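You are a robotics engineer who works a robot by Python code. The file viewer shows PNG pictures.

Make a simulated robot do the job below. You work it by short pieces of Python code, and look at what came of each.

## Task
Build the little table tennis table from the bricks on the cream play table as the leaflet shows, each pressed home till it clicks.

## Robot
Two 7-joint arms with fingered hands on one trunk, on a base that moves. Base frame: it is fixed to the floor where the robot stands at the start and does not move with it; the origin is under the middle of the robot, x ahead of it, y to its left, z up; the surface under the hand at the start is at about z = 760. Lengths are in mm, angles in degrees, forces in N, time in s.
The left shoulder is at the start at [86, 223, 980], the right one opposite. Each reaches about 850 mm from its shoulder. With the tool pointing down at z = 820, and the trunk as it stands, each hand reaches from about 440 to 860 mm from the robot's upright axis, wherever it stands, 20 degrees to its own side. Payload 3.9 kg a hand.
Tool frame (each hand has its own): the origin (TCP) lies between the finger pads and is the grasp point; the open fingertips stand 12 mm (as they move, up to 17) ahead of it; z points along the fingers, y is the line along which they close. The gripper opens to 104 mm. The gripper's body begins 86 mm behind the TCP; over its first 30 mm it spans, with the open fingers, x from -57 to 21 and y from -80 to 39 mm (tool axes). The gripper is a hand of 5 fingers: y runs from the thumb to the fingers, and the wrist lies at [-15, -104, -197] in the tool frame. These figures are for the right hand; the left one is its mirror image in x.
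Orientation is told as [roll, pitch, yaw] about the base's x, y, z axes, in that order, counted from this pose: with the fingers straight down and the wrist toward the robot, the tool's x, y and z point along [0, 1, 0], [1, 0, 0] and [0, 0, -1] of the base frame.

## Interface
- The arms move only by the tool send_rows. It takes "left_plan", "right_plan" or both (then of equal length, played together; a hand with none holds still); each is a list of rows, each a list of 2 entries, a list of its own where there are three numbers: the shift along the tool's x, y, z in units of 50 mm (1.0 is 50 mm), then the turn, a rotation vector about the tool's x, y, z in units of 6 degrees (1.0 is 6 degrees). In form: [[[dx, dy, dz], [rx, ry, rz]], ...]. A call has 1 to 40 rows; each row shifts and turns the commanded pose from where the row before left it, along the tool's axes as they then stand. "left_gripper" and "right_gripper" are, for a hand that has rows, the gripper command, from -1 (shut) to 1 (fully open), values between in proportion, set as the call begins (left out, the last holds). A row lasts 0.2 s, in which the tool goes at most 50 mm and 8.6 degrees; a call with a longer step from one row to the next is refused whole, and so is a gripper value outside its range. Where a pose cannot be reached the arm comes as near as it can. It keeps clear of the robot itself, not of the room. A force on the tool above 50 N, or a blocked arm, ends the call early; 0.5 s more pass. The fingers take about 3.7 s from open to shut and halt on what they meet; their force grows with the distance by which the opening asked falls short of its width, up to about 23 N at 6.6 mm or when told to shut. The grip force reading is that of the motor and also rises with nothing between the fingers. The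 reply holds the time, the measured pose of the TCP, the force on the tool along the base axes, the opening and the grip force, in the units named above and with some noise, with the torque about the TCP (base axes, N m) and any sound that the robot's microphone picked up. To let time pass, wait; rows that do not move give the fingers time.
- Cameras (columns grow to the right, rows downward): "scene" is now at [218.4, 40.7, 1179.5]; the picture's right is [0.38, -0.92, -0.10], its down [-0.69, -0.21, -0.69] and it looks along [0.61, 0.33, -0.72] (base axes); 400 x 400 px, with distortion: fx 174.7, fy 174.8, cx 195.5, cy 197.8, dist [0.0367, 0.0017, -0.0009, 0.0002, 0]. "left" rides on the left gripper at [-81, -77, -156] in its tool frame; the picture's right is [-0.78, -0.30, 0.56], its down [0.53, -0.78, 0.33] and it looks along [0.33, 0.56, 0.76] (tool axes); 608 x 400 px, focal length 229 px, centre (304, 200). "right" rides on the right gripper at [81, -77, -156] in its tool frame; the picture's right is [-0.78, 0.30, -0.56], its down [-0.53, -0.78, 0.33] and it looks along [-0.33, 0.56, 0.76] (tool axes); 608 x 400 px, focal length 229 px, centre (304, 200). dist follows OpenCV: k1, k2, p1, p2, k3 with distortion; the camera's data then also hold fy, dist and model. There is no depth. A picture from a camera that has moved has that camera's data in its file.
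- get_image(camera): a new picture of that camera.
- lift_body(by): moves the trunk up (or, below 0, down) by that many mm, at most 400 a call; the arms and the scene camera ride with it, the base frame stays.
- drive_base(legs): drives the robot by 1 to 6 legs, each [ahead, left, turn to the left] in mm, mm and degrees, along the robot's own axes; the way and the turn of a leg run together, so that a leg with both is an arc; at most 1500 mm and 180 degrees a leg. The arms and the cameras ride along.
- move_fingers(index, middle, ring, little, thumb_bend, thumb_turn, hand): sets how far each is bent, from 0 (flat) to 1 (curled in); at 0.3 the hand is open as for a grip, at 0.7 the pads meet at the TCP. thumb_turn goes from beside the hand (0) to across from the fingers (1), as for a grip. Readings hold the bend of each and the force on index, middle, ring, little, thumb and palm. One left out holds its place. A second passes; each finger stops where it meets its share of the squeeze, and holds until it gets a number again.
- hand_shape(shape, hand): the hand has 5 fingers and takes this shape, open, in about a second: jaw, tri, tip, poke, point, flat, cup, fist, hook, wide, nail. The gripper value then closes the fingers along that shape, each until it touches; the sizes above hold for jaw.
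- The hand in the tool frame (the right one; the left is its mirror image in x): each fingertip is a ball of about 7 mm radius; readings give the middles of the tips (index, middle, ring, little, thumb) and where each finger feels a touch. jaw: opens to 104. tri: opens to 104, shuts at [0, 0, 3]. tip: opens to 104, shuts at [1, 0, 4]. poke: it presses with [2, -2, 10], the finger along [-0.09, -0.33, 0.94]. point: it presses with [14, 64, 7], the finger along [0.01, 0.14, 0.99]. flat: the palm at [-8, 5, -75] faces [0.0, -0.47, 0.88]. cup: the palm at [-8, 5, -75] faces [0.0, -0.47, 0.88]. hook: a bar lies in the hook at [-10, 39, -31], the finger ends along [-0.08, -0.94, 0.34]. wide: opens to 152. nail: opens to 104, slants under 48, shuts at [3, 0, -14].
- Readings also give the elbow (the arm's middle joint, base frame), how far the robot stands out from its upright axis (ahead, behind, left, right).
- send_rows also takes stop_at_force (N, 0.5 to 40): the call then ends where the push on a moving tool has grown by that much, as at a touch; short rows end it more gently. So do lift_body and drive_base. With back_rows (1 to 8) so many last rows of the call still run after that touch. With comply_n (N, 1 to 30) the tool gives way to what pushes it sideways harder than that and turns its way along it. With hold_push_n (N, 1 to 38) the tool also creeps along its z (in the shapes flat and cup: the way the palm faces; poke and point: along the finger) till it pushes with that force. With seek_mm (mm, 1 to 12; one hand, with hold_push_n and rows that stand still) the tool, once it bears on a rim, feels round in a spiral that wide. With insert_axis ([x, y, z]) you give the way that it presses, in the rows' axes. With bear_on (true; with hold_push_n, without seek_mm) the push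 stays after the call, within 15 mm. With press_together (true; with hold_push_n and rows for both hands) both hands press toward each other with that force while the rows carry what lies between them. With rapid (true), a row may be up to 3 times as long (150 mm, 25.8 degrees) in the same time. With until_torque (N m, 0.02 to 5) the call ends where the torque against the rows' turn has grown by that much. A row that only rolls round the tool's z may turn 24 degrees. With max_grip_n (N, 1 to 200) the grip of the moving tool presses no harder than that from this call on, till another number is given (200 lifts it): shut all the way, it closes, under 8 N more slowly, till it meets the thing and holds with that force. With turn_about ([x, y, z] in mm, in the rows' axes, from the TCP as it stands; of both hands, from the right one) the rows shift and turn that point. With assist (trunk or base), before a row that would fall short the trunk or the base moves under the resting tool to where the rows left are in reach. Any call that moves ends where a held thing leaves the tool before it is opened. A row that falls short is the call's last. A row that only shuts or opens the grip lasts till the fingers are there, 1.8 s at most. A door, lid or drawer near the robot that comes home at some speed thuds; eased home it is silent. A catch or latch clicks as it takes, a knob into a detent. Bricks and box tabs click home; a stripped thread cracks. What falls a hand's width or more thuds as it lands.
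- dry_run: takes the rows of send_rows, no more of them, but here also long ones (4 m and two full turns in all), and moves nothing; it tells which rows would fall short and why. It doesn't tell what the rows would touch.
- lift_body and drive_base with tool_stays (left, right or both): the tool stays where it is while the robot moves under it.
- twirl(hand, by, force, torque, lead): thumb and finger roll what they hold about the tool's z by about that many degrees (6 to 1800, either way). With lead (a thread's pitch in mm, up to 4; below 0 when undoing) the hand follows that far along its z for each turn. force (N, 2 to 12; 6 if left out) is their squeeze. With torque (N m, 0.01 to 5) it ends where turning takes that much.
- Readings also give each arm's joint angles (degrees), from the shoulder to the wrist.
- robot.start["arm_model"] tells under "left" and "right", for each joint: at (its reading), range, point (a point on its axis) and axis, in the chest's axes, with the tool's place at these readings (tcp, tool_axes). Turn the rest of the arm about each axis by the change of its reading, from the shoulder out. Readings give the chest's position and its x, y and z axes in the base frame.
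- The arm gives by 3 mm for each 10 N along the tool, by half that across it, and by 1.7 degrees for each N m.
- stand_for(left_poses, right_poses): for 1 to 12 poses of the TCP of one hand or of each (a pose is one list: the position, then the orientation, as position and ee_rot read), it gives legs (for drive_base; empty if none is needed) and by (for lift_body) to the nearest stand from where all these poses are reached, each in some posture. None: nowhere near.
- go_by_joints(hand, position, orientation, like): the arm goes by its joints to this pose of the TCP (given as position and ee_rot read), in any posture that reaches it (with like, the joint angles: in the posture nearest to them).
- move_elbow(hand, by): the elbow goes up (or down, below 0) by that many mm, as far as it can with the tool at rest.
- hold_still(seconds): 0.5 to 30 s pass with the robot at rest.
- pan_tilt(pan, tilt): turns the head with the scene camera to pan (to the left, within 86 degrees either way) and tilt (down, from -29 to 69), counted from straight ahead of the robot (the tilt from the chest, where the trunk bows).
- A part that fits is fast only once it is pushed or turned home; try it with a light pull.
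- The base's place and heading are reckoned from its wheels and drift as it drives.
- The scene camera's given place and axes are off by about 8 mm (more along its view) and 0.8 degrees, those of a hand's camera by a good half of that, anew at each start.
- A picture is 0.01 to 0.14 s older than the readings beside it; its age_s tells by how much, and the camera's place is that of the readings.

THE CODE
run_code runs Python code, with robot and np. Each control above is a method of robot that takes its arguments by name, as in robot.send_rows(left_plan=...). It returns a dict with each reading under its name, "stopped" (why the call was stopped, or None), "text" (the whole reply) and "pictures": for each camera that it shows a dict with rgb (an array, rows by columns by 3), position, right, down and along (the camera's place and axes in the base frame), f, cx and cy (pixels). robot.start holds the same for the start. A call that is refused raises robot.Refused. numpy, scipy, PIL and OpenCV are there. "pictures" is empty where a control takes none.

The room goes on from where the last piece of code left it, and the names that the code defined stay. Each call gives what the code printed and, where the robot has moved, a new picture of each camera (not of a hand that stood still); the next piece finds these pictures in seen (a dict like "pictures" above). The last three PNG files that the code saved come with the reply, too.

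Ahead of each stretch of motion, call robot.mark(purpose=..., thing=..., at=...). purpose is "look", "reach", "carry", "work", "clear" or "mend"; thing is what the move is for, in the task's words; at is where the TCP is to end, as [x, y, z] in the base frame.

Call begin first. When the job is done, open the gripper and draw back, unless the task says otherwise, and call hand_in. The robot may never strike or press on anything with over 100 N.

Request:
begin()

```text
The code runs in /workdir/runs/start0.
time_s: 0.0
left_position: [384.9, 335.4, 1020.9]
left_ee_rot: [-0.1, 0.1, 0.1]
left_ft_force: [0.0, 0.2, 0.1]
left_ft_torque: [0.04, -0.02, 0.01]
left_finger_gap: 103.8
left_gripper_force: 0.0
left_shape: jaw
left_bend: [0.3, 0.3, 0.3, 0.3, 0.3, 0.97]
left_finger forces: [0.0, 0.0, 0.0, 0.0, 0.1, 0.1]
left_fingertips: [[-5.2, 58.1, 3.3], [11.1, 59.0, 4.9], [27.9, 60.3, -0.2], [43.5, 57.1, -19.2], [0.0, -59.0, 2.2]]
left_joint angles: [103.6, 72.4, -29.2, 123.8, 93.7, -115.3, 46.2]
left_elbow: [195.5, 534.2, 993.2]
right_position: [436.4, -28.5, 1019.4]
right_ee_rot: [-0.1, 0.1, -0.1]
right_ft_force: [0.8, -0.8, 0.1]
right_ft_torque: [0.02, 0.02, -0.02]
right_finger_gap: 103.5
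right_gripper_force: 0.1
right_shape: jaw
right_bend: [0.3, 0.3, 0.3, 0.3, 0.3, 0.97]
right_finger forces: [0.0, 0.0, 0.0, 0.1, 0.1, 0.1]
right_fingertips: [[5.8, 57.6, 3.2], [-11.3, 58.7, 4.5], [-28.5, 58.3, 0.1], [-42.7, 56.8, -18.8], [0.6, -59.8, 2.1]]
right_joint angles: [125.6, 20.0, -63.0, 112.5, -97.7, 115.1, -93.0]
right_elbow: [378.9, -318.0, 1095.0]
trunk travel left (down, up): [-115.0, 276.0]
robot x, y, heading: [1.8, 3.7, -0.1]
stands out: [512.0, 442.0, 611.0, 386.0]
chest position: [48.1, 1.6, 989.9]
chest axes: [[0.9632, -0.0004, -0.2687], [0.0, 1.0, -0.0015], [0.2687, 0.0014, 0.9632]]
head pan, tilt: [23.0, 31.7]
at 0 s; pictures: scene, right, left
```

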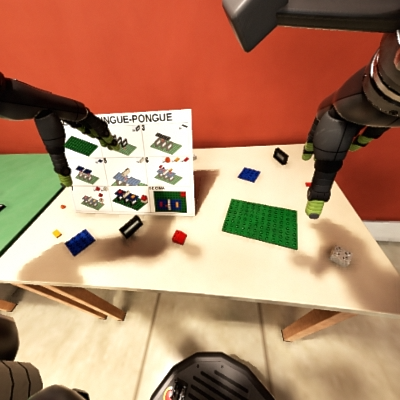

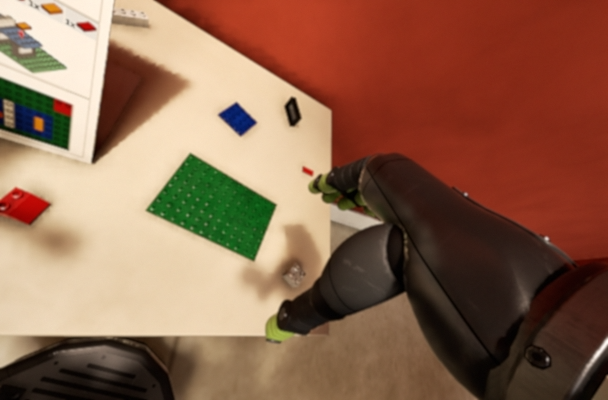

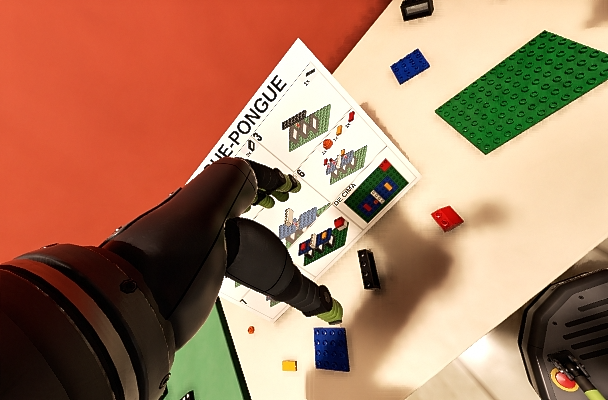

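```python
import numpy as np, cv2
from PIL import Image
print(robot.start.keys())
for k,v in robot.start['pictures'].items():
    print(k,{a:(b if a!='rgb' else b.shape) for a,b in v.items()})
def up(p,box=None,s=4,name='a.png'):
    im=p['rgb'] if isinstance(p,dict) else p
    if box is not None:
        im=im[box[1]:box[3],box[0]:box[2]]
    im=cv2.resize(im,None,fx=s,fy=s,interpolation=cv2.INTER_CUBIC)
    Image.fromarray(im.astype(np.uint8)).save(name)
P=robot.start['pictures']
up(P['scene'],(50,100,210,225),8,'a.png')
up(P['left'],(200,30,430,320),5,'b.png')
up(P['scene'],None,3,'c.png')
print(robot.start['arm_model'])
```

```text
dict_keys(['stopped', 'text', 'time_s', 'left_position', 'left_ee_rot', 'left_ft_force', 'left_ft_torque', 'left_finger_gap', 'left_gripper_force', 'left_shape', 'left_bend', 'left_finger forces', 'left_fingertips', 'left_joint angles', 'left_elbow', 'right_position', 'right_ee_rot', 'right_ft_force', 'right_ft_torque', 'right_finger_gap', 'right_gripper_force', 'right_shape', 'right_bend', 'right_finger forces', 'right_fingertips', 'right_joint angles', 'right_elbow', 'trunk travel left (down, up)', 'robot x, y, heading', 'stands out', 'chest position', 'chest axes', 'head pan, tilt', 'pictures', 'arm_model'])
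scene {'position': array([ 218.4,   40.7, 1179.5]), 'right': array([ 0.3756, -0.921 , -0.1034]), 'down': array([-0.6943, -0.2057, -0.6897]), 'along': array([ 0.6139,  0.3308, -0.7167]), 'f': 174.7, 'cx': 195.5, 'cy': 197.8, 'fy': 174.8, 'dist': array([ 0.0367,  0.0017, -0.0009,  0.0002,  0.    ]), 'model': 'radial', 'age_s': 0.038, 'rgb': (400, 400, 3)}
right {'position': array([ 357.9,   51.6, 1174.5]), 'right': array([ 0.2968, -0.7753,  0.5575]), 'down': array([-0.7772, -0.5354, -0.3308]), 'along': array([ 0.5549, -0.3351, -0.7614]), 'f': 229.0, 'cx': 304.0, 'cy': 200.0, 'age_s': 0.024, 'rgb': (400, 608, 3)}
left {'position': array([ 307.2,  255.3, 1177.7]), 'right': array([-0.2974, -0.7768, -0.5552]), 'down': array([-0.7767,  0.535 , -0.3326]), 'along': array([ 0.5554,  0.3323, -0.7624]), 'f': 229.0, 'cx': 304.0, 'cy': 200.0, 'age_s': 0.041, 'rgb': (400, 608, 3)}
{'left': {'at': [103.62, 72.45, -29.21, 123.76, 93.66, -115.31, 46.17], 'range': [[-66.0, 170.0], [-23.0, 147.0], [-147.0, 147.0], [2.0, 144.0], [-164.0, 164.0], [-115.0, 115.0], [-172.0, 172.0]], 'point': [[37.9, 152.1, 0.5], [37.9, 221.6, 0.6], [66.6, 315.3, 7.7], [138.6, 531.0, 43.6], [150.2, 481.9, 128.6], [158.6, 347.6, 284.1], [202.3, 347.7, 250.7]], 'axis': [[0.0004, -1.0, -0.0014], [-0.2373, -0.0015, 0.9714], [-0.2926, -0.9534, -0.073], [0.9243, -0.2625, -0.277], [-0.041, 0.6533, -0.756], [-0.4376, -0.692, -0.5742], [-0.7945, -0.0016, 0.6073]], 'slides': [False, False, False, False, False, False, False], 'tcp': [312.3, 333.0, 122.2], 'tool_axes': [[-0.0008, 1.0, 0.0015], [0.9631, 0.0004, 0.269], [0.269, 0.0017, -0.9631]]}, 'right': {'at': [125.57, 19.97, -63.01, 112.47, -97.68, 115.06, -93.01], 'range': [[-66.0, 170.0], [-23.0, 147.0], [-147.0, 147.0], [2.0, 144.0], [-164.0, 164.0], [-115.0, 115.0], [-172.0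, 172.0]], 'point': [[38.0, -155.0, 0.0], [38.0, -224.5, -0.1], [113.1, -258.1, 53.7], [287.8, -319.8, 190.3], [272.0, -232.3, 233.3], [208.6, -46.4, 294.2], [252.3, -46.3, 260.8]], 'axis': [[0.0004, -1.0, -0.0014], [0.5833, 0.0014, -0.8123], [0.7636, -0.342, 0.5477], [-0.6454, -0.4277, 0.6328], [-0.3083, 0.9039, 0.2964], [-0.6063, 0.0534, -0.7934], [0.7946, 0.0016, -0.6071]], 'slides': [False, False, False, False, False, False, False], 'tcp': [362.3, -31.0, 132.4], 'tool_axes': [[-0.0007, 1.0, 0.0017], [0.9631, 0.0002, 0.2692], [0.2692, 0.0018, -0.9631]]}}
at 0 s; pictures: a.png, b.png, c.png
```

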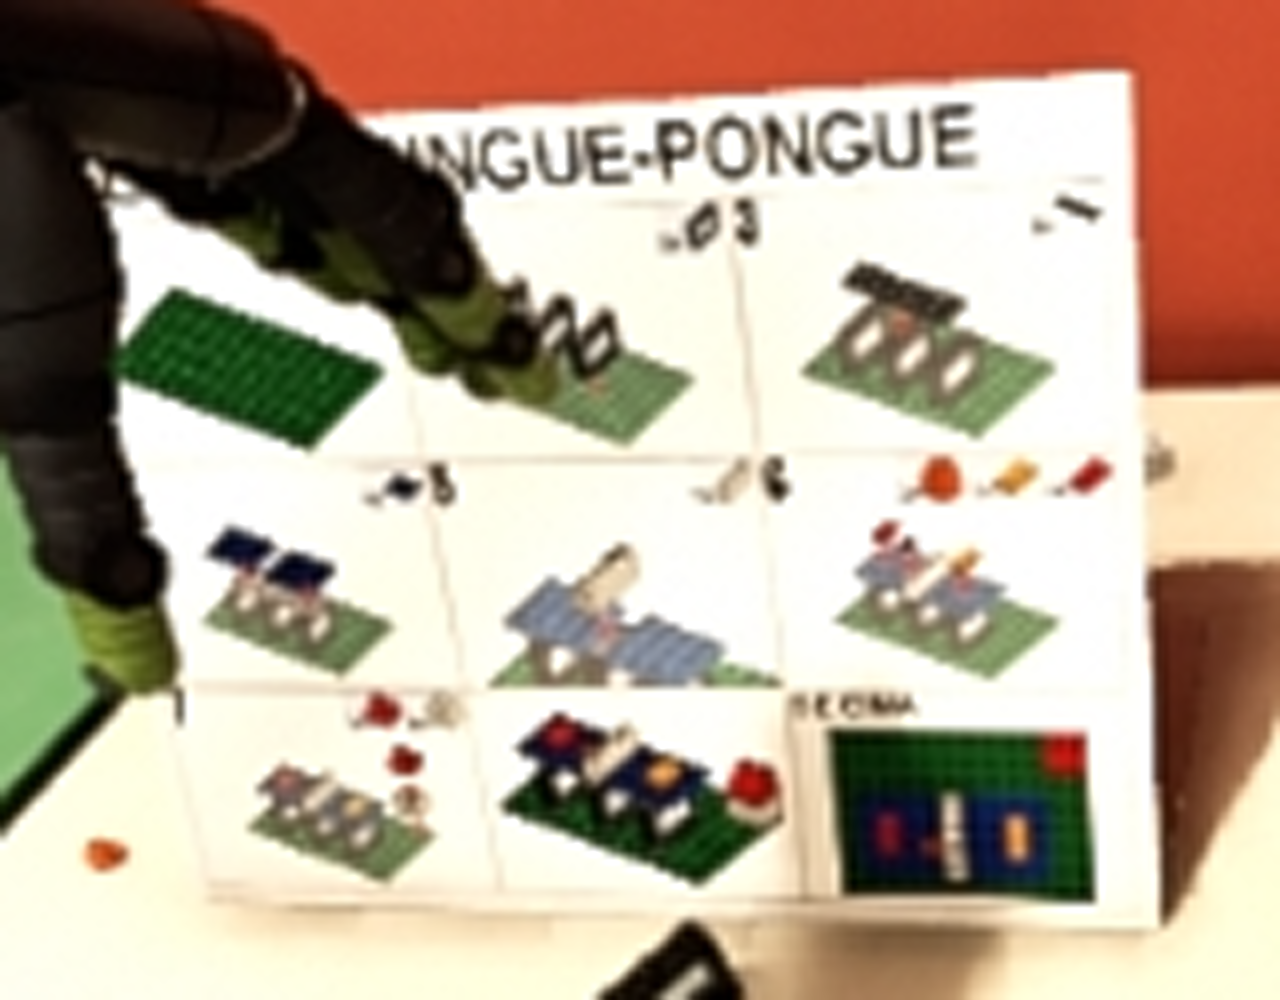

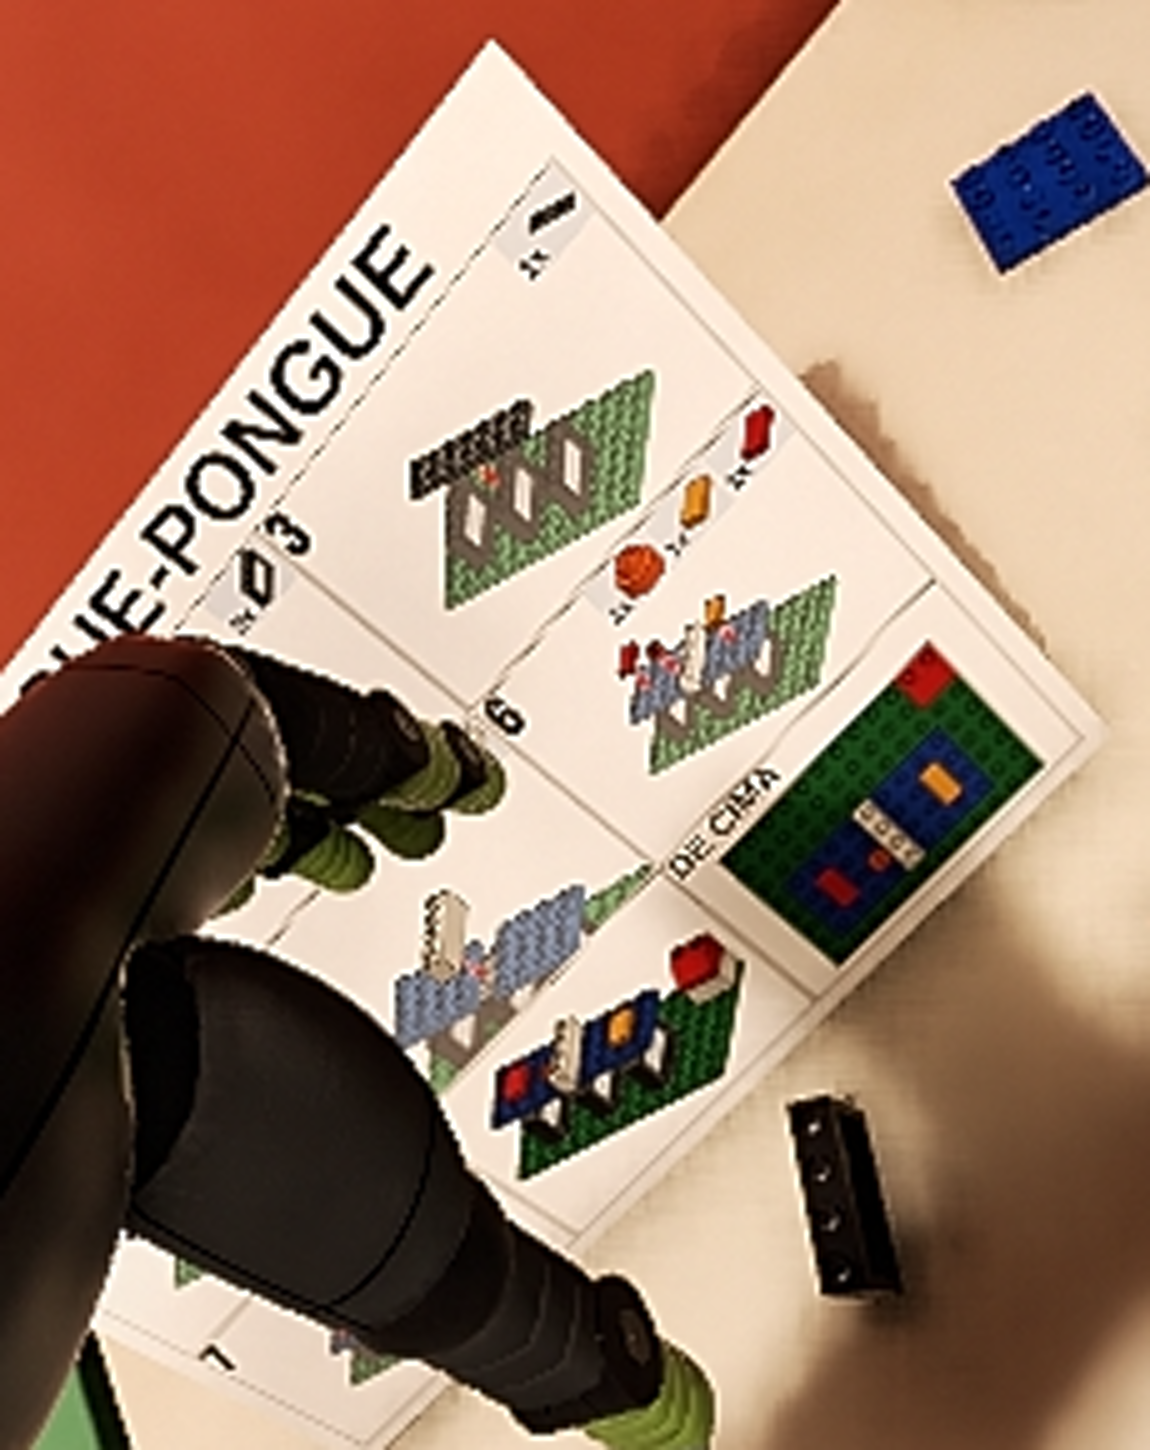

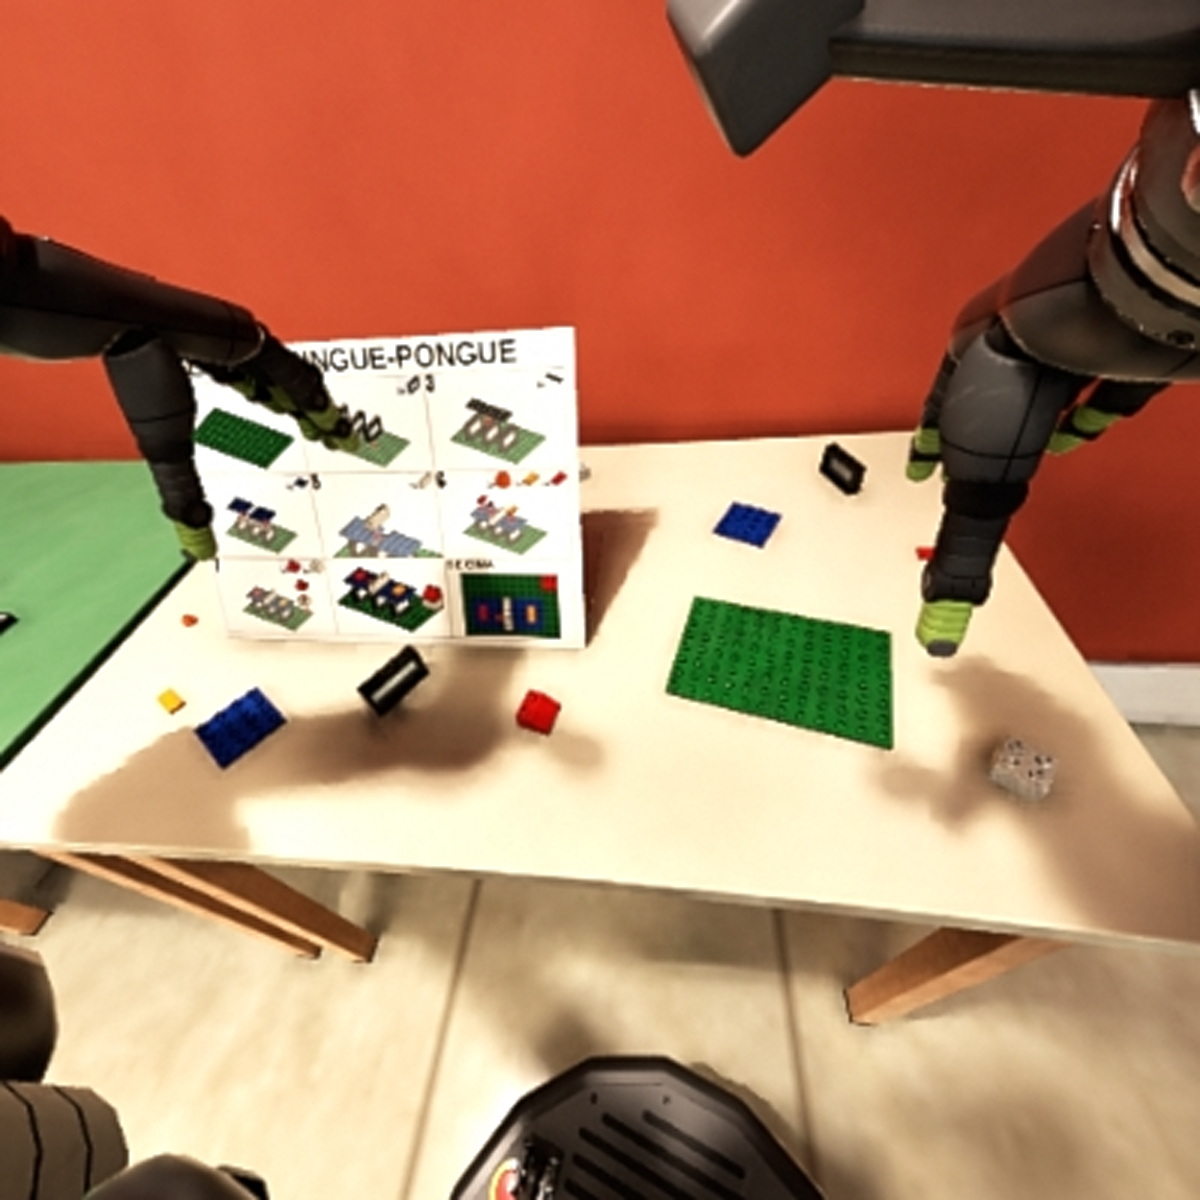

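```python
import time
from scipy.spatial.transform import Rotation as Rot
def camR(p):
    return np.array([p['right'],p['down'],p['along']],float)
def proj(p,X):
    X=np.asarray(X,float); sh=X.shape[:-1]; X=X.reshape(-1,3)
    c=(X-p['position'])@camR(p).T
    z=np.where(c[:,2]>1e-6,c[:,2],1e-6)
    x=c[:,0]/z; y=c[:,1]/z
    if 'dist' in p and p['dist'] is not None:
        k1,k2,p1,p2,k3=p['dist']; r2=x*x+y*y
        f=1+k1*r2+k2*r2**2+k3*r2**3
        x,y=x*f+2*p1*x*y+p2*(r2+2*x*x), y*f+p1*(r2+2*y*y)+2*p2*x*y
    return np.stack([x*p['f']+p['cx'],y*p.get('fy',p['f'])+p['cy']],-1).reshape(*sh,2)
def ray(p,uv):
    uv=np.asarray(uv,float).reshape(-1,2)
    K=np.array([[p['f'],0,p['cx']],[0,p.get('fy',p['f']),p['cy']],[0,0,1]])
    d=np.array(p['dist']) if 'dist' in p else np.zeros(5)
    n=cv2.undistortPoints(uv.reshape(-1,1,2),K,d).reshape(-1,2)
    r=np.c_[n,np.ones(len(n))]@camR(p)
    return r/np.linalg.norm(r,axis=1,keepdims=True)
def hit(p,uv,z=760):
    r=ray(p,uv); t=(z-p['position'][2])/r[:,2]
    o=p['position']+r*t[:,None]
    return o[0] if np.asarray(uv).ndim==1 else o
def tri(obs):
    A=np.zeros((3,3));b=np.zeros(3)
    for p,uv in obs:
        d=ray(p,uv)[0];M=np.eye(3)-np.outer(d,d);A+=M;b+=M@p['position']
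    X=np.linalg.solve(A,b)
    return X,[np.round(proj(p,X)-uv,1) for p,uv in obs]
def ortho(p,x0,x1,y0,y1,z=760,s=1.5,name=None,grid=50):
    # image up = +x, left = +y
    xs=np.arange(x1,x0,-1/s); ys=np.arange(y1,y0,-1/s)
    Y,X=np.meshgrid(ys,xs)
    uv=proj(p,np.stack([X,Y,np.full_like(X,z)],-1)).astype(np.float32)
    im=cv2.remap(p['rgb'],uv[...,0],uv[...,1],cv2.INTER_CUBIC)
    im=np.clip(im,0,255).astype(np.uint8).copy()
    if grid:
        for gx in np.arange(np.ceil(x0/grid)*grid,x1,grid):
            r=int(round((x1-gx)*s)); cv2.line(im,(0,r),(12,r),(0,255,255),1); cv2.putText(im,str(int(gx)),(12,r+4),0,0.4,(0,160,255),1)
        for gy in np.arange(np.ceil(y0/grid)*grid,y1,grid):
            c=int(round((y1-gy)*s)); cv2.line(im,(c,0),(c,12),(0,255,255),1); cv2.putText(im,str(int(gy)),(c-12,24),0,0.4,(0,160,255),1)
        for gx in np.arange(np.ceil(x0/grid)*grid,x1,grid):
            for gy in np.arange(np.ceil(y0/grid)*grid,y1,grid):
                cv2.circle(im,(int(round((y1-gy)*s)),int(round((x1-gx)*s))),1,(0,255,255),-1)
    if name: Image.fromarray(im).save(name)
    return im
for n,k in zip('abc',['scene','right','left']):
    ortho(P[k],200,950,-350,700,760,1.2,n+'.png')
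```

```text
at 0 s; pictures: a.png, b.png, c.png
```

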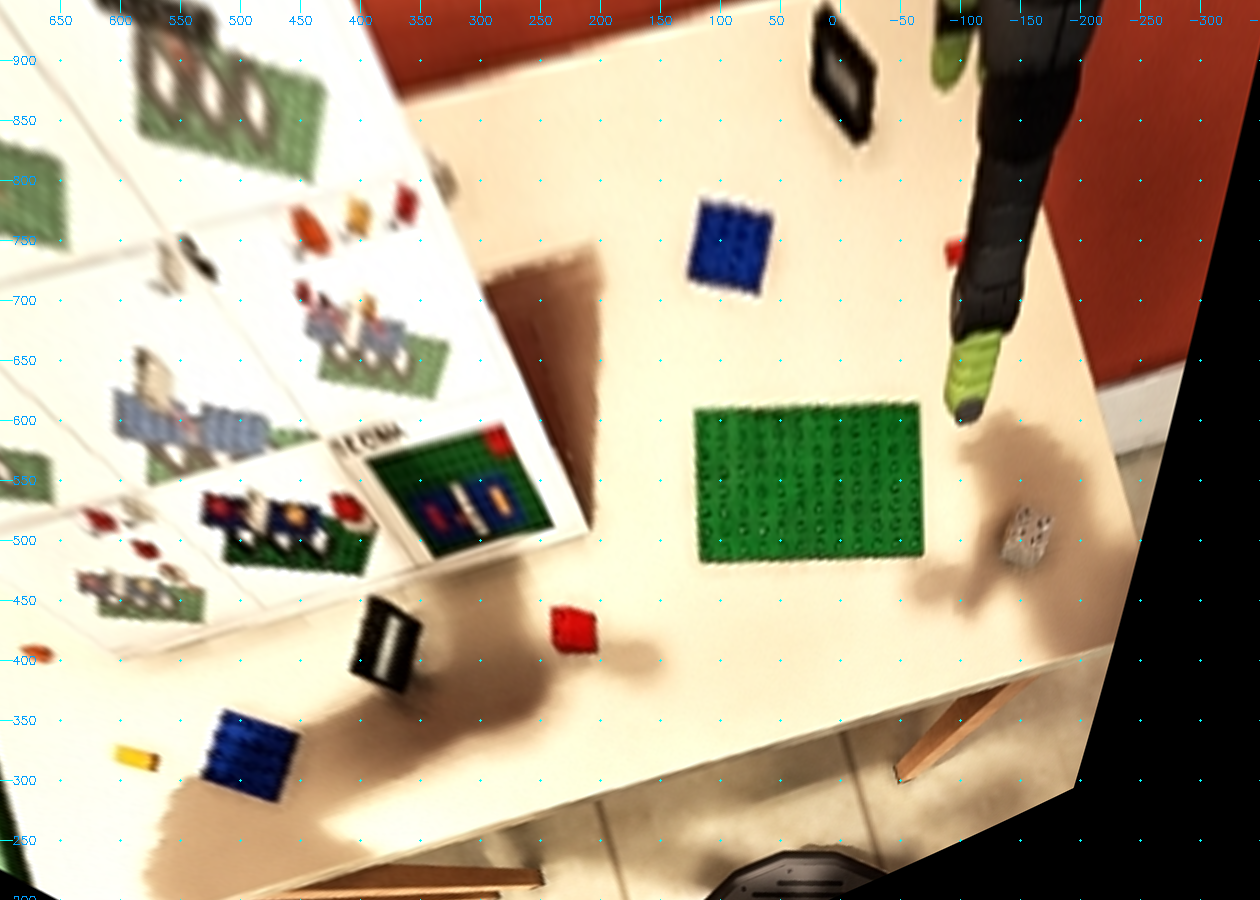

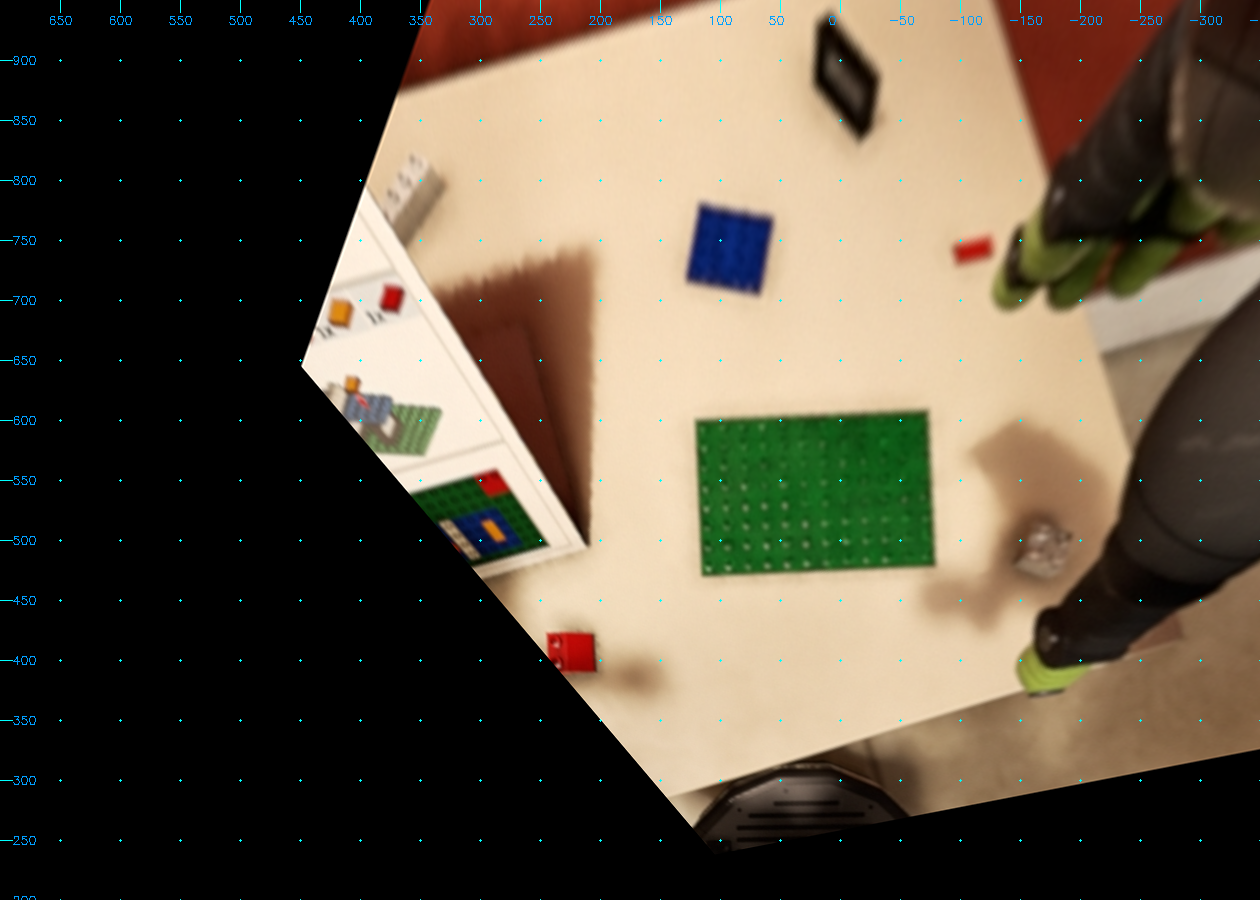

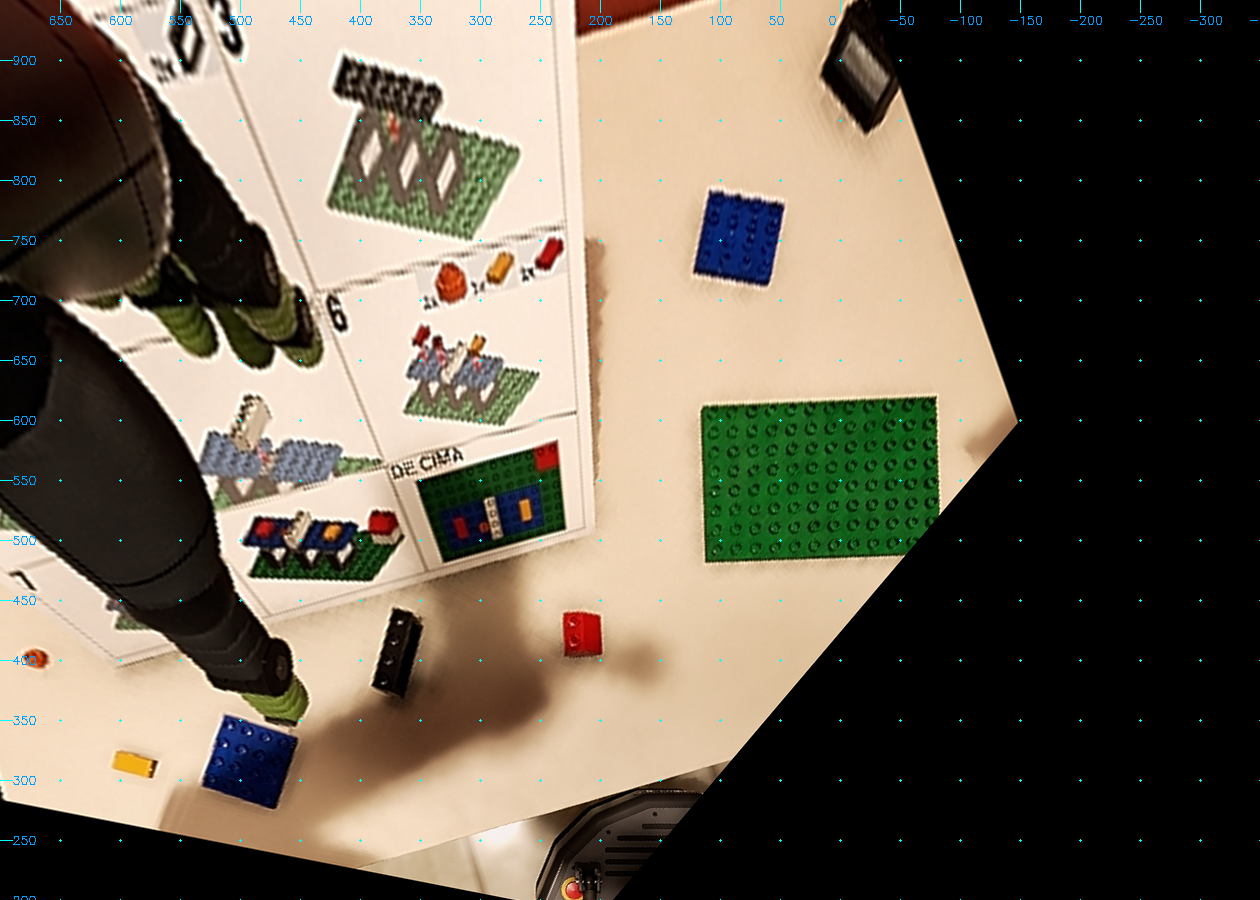

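```python
def grab(cam,n=4):
    ims=[]
    for i in range(n):
        r=robot.get_image(camera=cam); p=r['pictures'][cam]; ims.append(p)
    q=dict(ims[-1]); q['rgb']=np.mean([i['rgb'].astype(np.float32) for i in ims],0)
    for k in ['position','right','down','along']:
        q[k]=np.mean([i[k] for i in ims],0)
    q['r']={k:v for k,v in r.items() if k!='pictures'}
    return q
S0=grab('scene',8);L0=grab('left',8);R0=grab('right',8)
print(S0['r']['text'])
TR,e=tri([(S0,(191,108.6)),(L0,(298,37.6))]);print(TR,e)
BR,e=tri([(S0,(194.8,215.5)),(L0,(421,175.3)),(R0,(92,163))]);print(BR,e)
BL=hit(L0,(237,307),760);print(BL,hit(S0,(76,212),760))
def rect(p,O,U,V,s=3,name=None):
    w=np.linalg.norm(U);h=np.linalg.norm(V)
    a,b=np.meshgrid(np.arange(0,w,1/s)/w,np.arange(0,h,1/s)/h)
    X=O+a[...,None]*U+b[...,None]*V
    uv=proj(p,X).astype(np.float32)
    im=np.clip(cv2.remap(p['rgb'],uv[...,0],uv[...,1],cv2.INTER_CUBIC),0,255).astype(np.uint8)
    if name: Image.fromarray(im).save(name)
    return im
BL=np.array([398,606,760.])
U=BR-BL;V=BR-TR
rect(L0,TR-U,U,V,3,'a.png');rect(S0,TR-U,U,V,3,'b.png');
```

```text
taken
[ 651.07056606  247.39343676 1016.63736039] [array([ 0.2, -1.2]), array([1.1, 2.1])]
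[496.26003472 204.74592985 775.0688017 ] [array([-1. ,  0.1]), array([2.7, 1.5]), array([ 3.3, -2.9])]
[461.75653881 702.96183262 760.        ] [400.78841504 598.40098453 760.        ]
at 0 s; pictures: a.png, b.png
```

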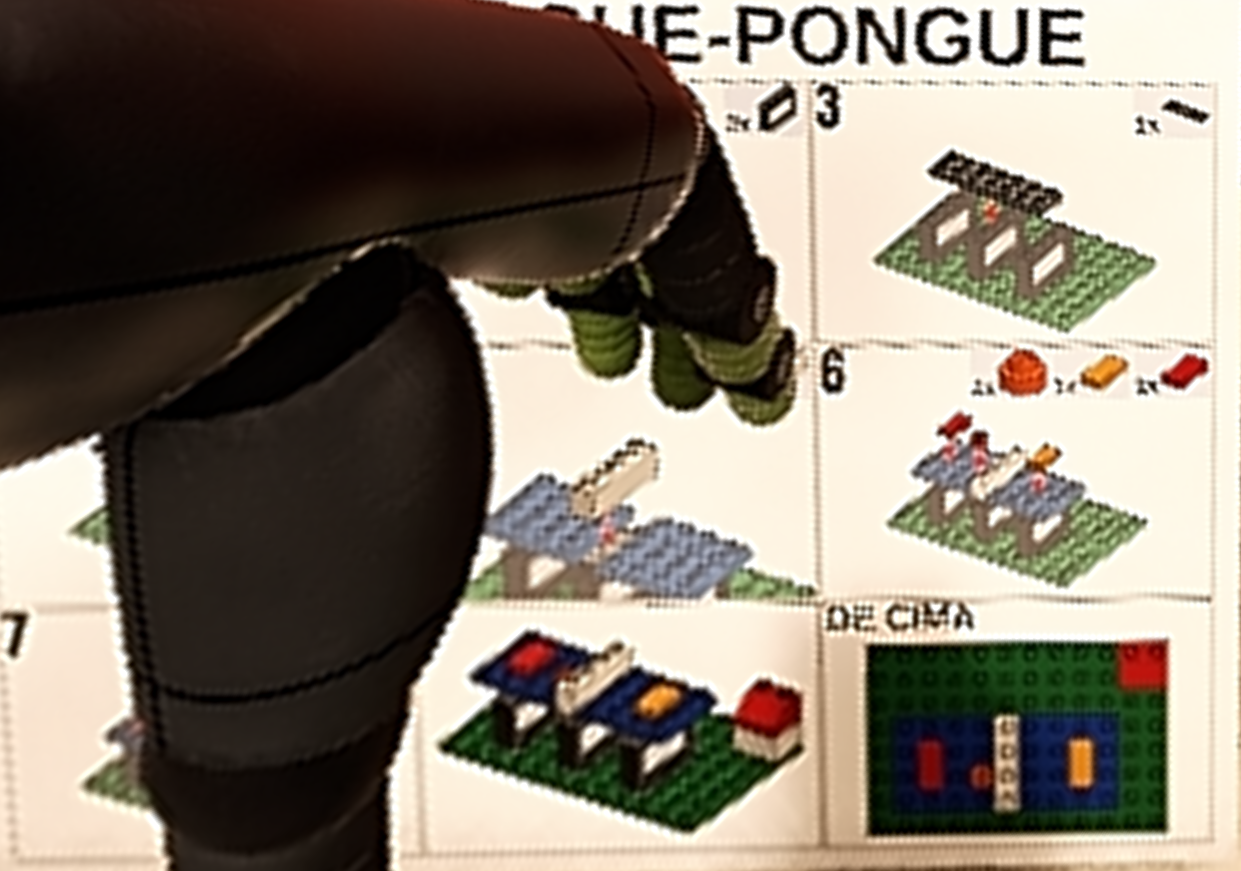

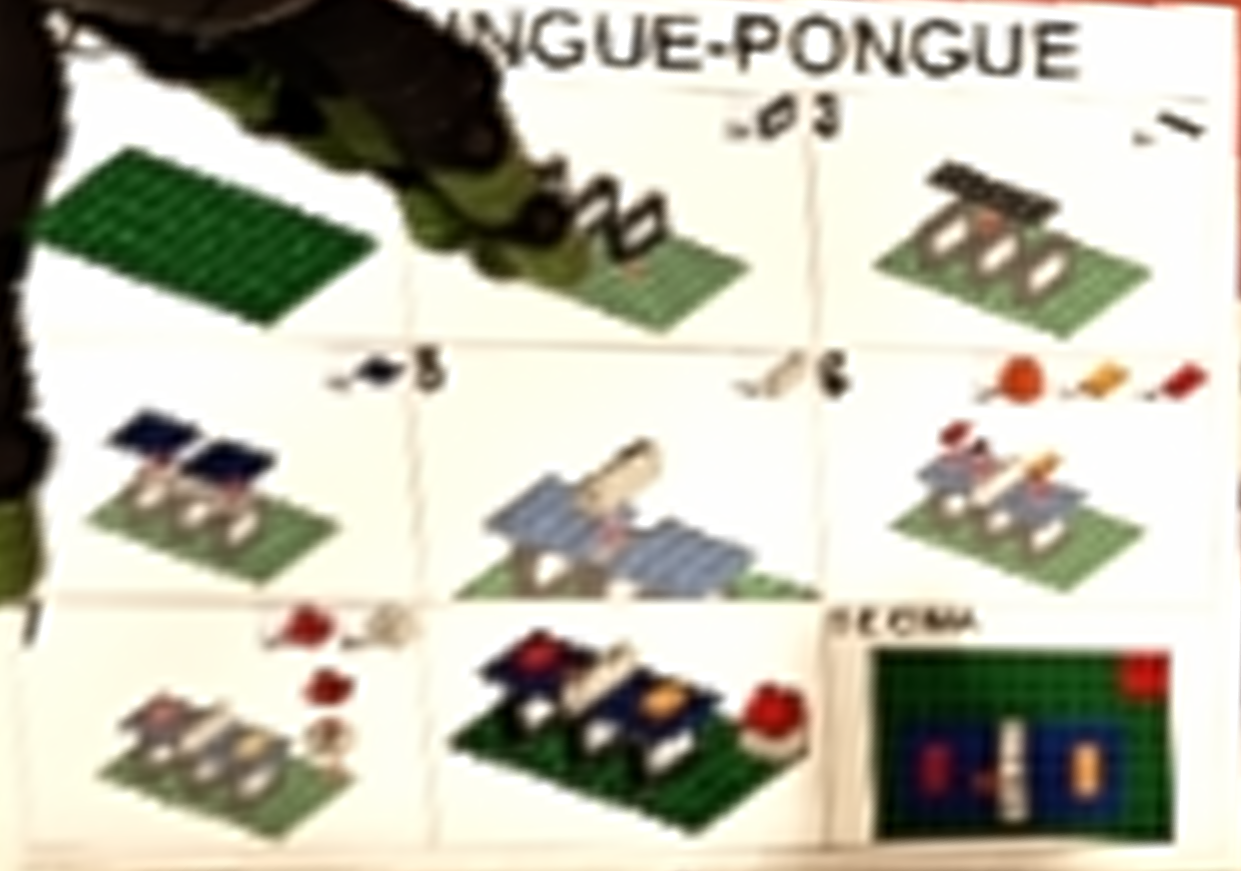

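```python
robot.mark(purpose="look",thing="bricks on the cream play table",at=[385,335,1021])
r=robot.pan_tilt(pan=55,tilt=25)
print(r['text'])
S1=grab('scene',6)
up(S1,None,3,'a.png')
```

```text
time_s: 1.4
left_position: [384.7, 335.6, 1021.1]
left_ee_rot: [-0.1, 0.2, 0.1]
left_ft_force: [-0.6, 0.3, -0.8]
left_ft_torque: [-0.01, -0.01, -0.03]
left_finger_gap: 103.8
left_gripper_force: 0.1
left_shape: jaw
left_bend: [0.3, 0.3, 0.3, 0.3, 0.3, 0.97]
left_finger forces: [0.0, 0.0, 0.0, 0.0, 0.0, 0.0]
left_fingertips: [[-5.2, 58.1, 3.3], [11.1, 59.0, 4.9], [27.9, 60.3, -0.2], [43.5, 57.1, -19.2], [0.0, -59.0, 2.2]]
left_joint angles: [103.7, 72.4, -29.2, 123.7, 93.7, -115.4, 46.2]
left_elbow: [195.5, 534.2, 993.2]
right_position: [436.1, -28.3, 1019.4]
right_ee_rot: [-0.1, 0.1, -0.1]
right_ft_force: [-1.2, -0.1, 0.1]
right_ft_torque: [0.0, -0.02, 0.0]
right_finger_gap: 103.5
right_gripper_force: 0.0
right_shape: jaw
right_bend: [0.3, 0.3, 0.3, 0.3, 0.3, 0.97]
right_finger forces: [0.0, 0.0, 0.1, 0.0, 0.1, 0.0]
right_fingertips: [[5.8, 57.6, 3.2], [-11.3, 58.7, 4.5], [-28.5, 58.3, 0.1], [-42.7, 56.8, -18.8], [0.6, -59.8, 2.1]]
right_joint angles: [125.6, 19.9, -63.0, 112.4, -97.6, 115.1, -93.0]
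right_elbow: [378.9, -318.0, 1095.0]
trunk travel left (down, up): [-115.0, 276.0]
robot x, y, heading: [1.8, 3.7, -0.1]
stands out: [512.0, 442.0, 611.0, 386.0]
chest position: [48.1, 1.6, 989.9]
chest axes: [[0.9632, -0.0004, -0.2687], [0.0, 1.0, -0.0015], [0.2687, 0.0015, 0.9632]]
head pan, tilt: [54.9, 25.0]
at 1 s; pictures: scene, a.png
```

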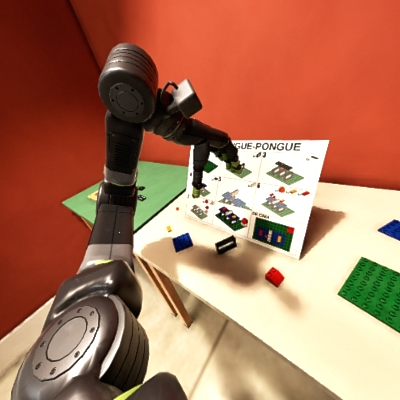

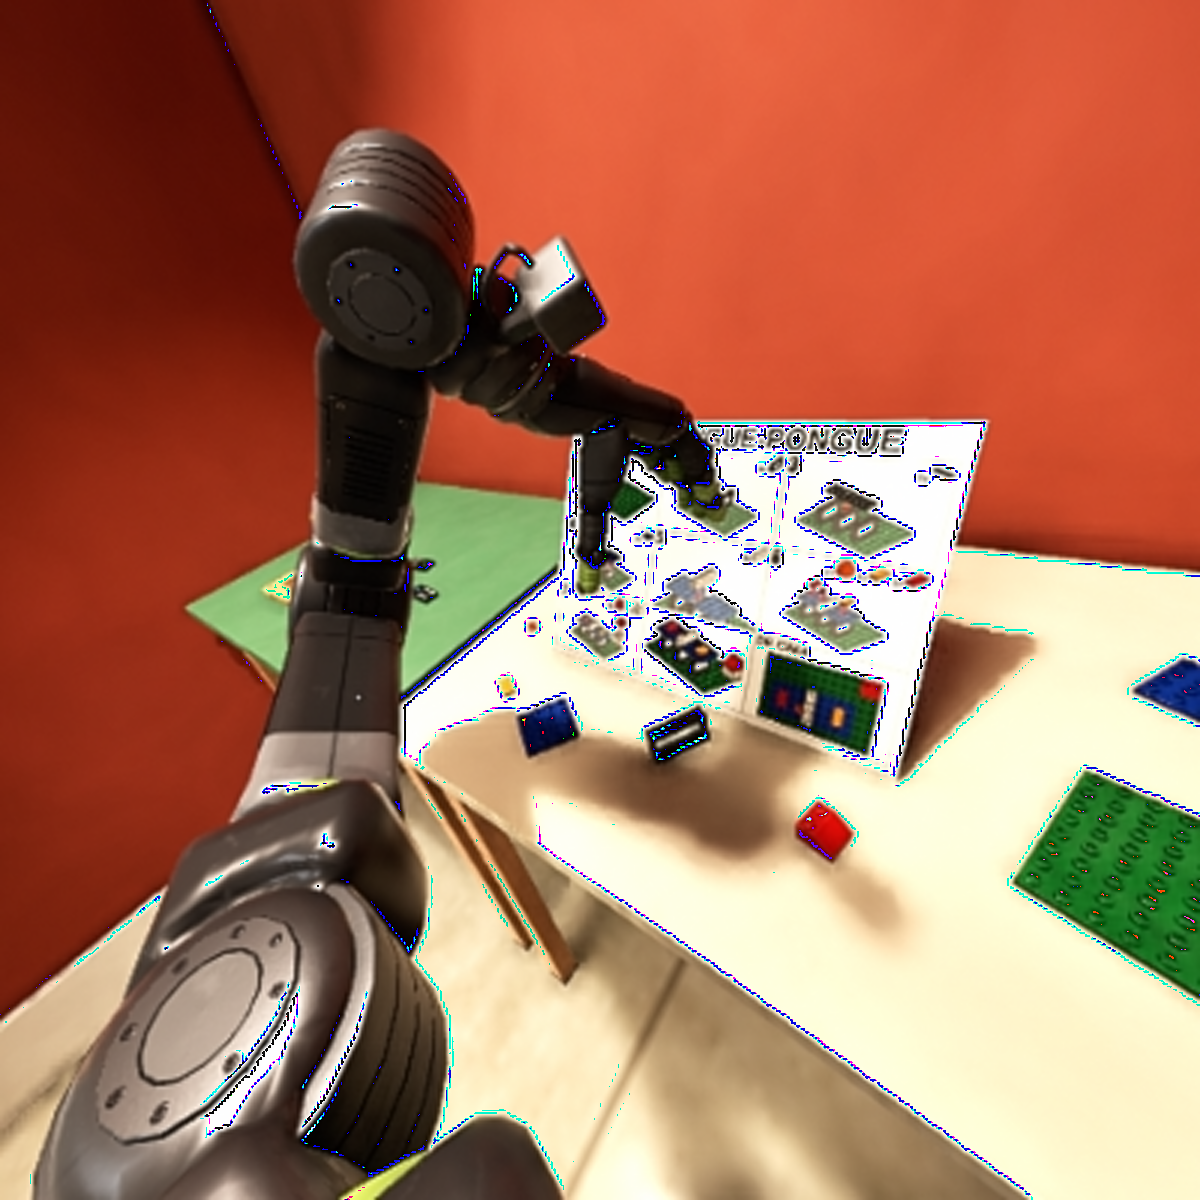

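```python
def up(p,box=None,s=4,name='a.png',gamma=1.0):
    im=p['rgb'] if isinstance(p,dict) else p
    if box is not None:
        im=im[box[1]:box[3],box[0]:box[2]]
    im=cv2.resize(im.astype(np.float32),None,fx=s,fy=s,interpolation=cv2.INTER_CUBIC)
    im=(255*(np.clip(im,0,255)/255)**gamma).astype(np.uint8)
    if name: Image.fromarray(im).save(name)
    return im
up(S1,(55,150,205,260),8,'a.png')
up(L0,(150,330,270,400),8,'b.png')
ortho(S1,0,1000,400,1700,760,1,'c.png');
```

```text
at 1 s; pictures: a.png, b.png, c.png
```

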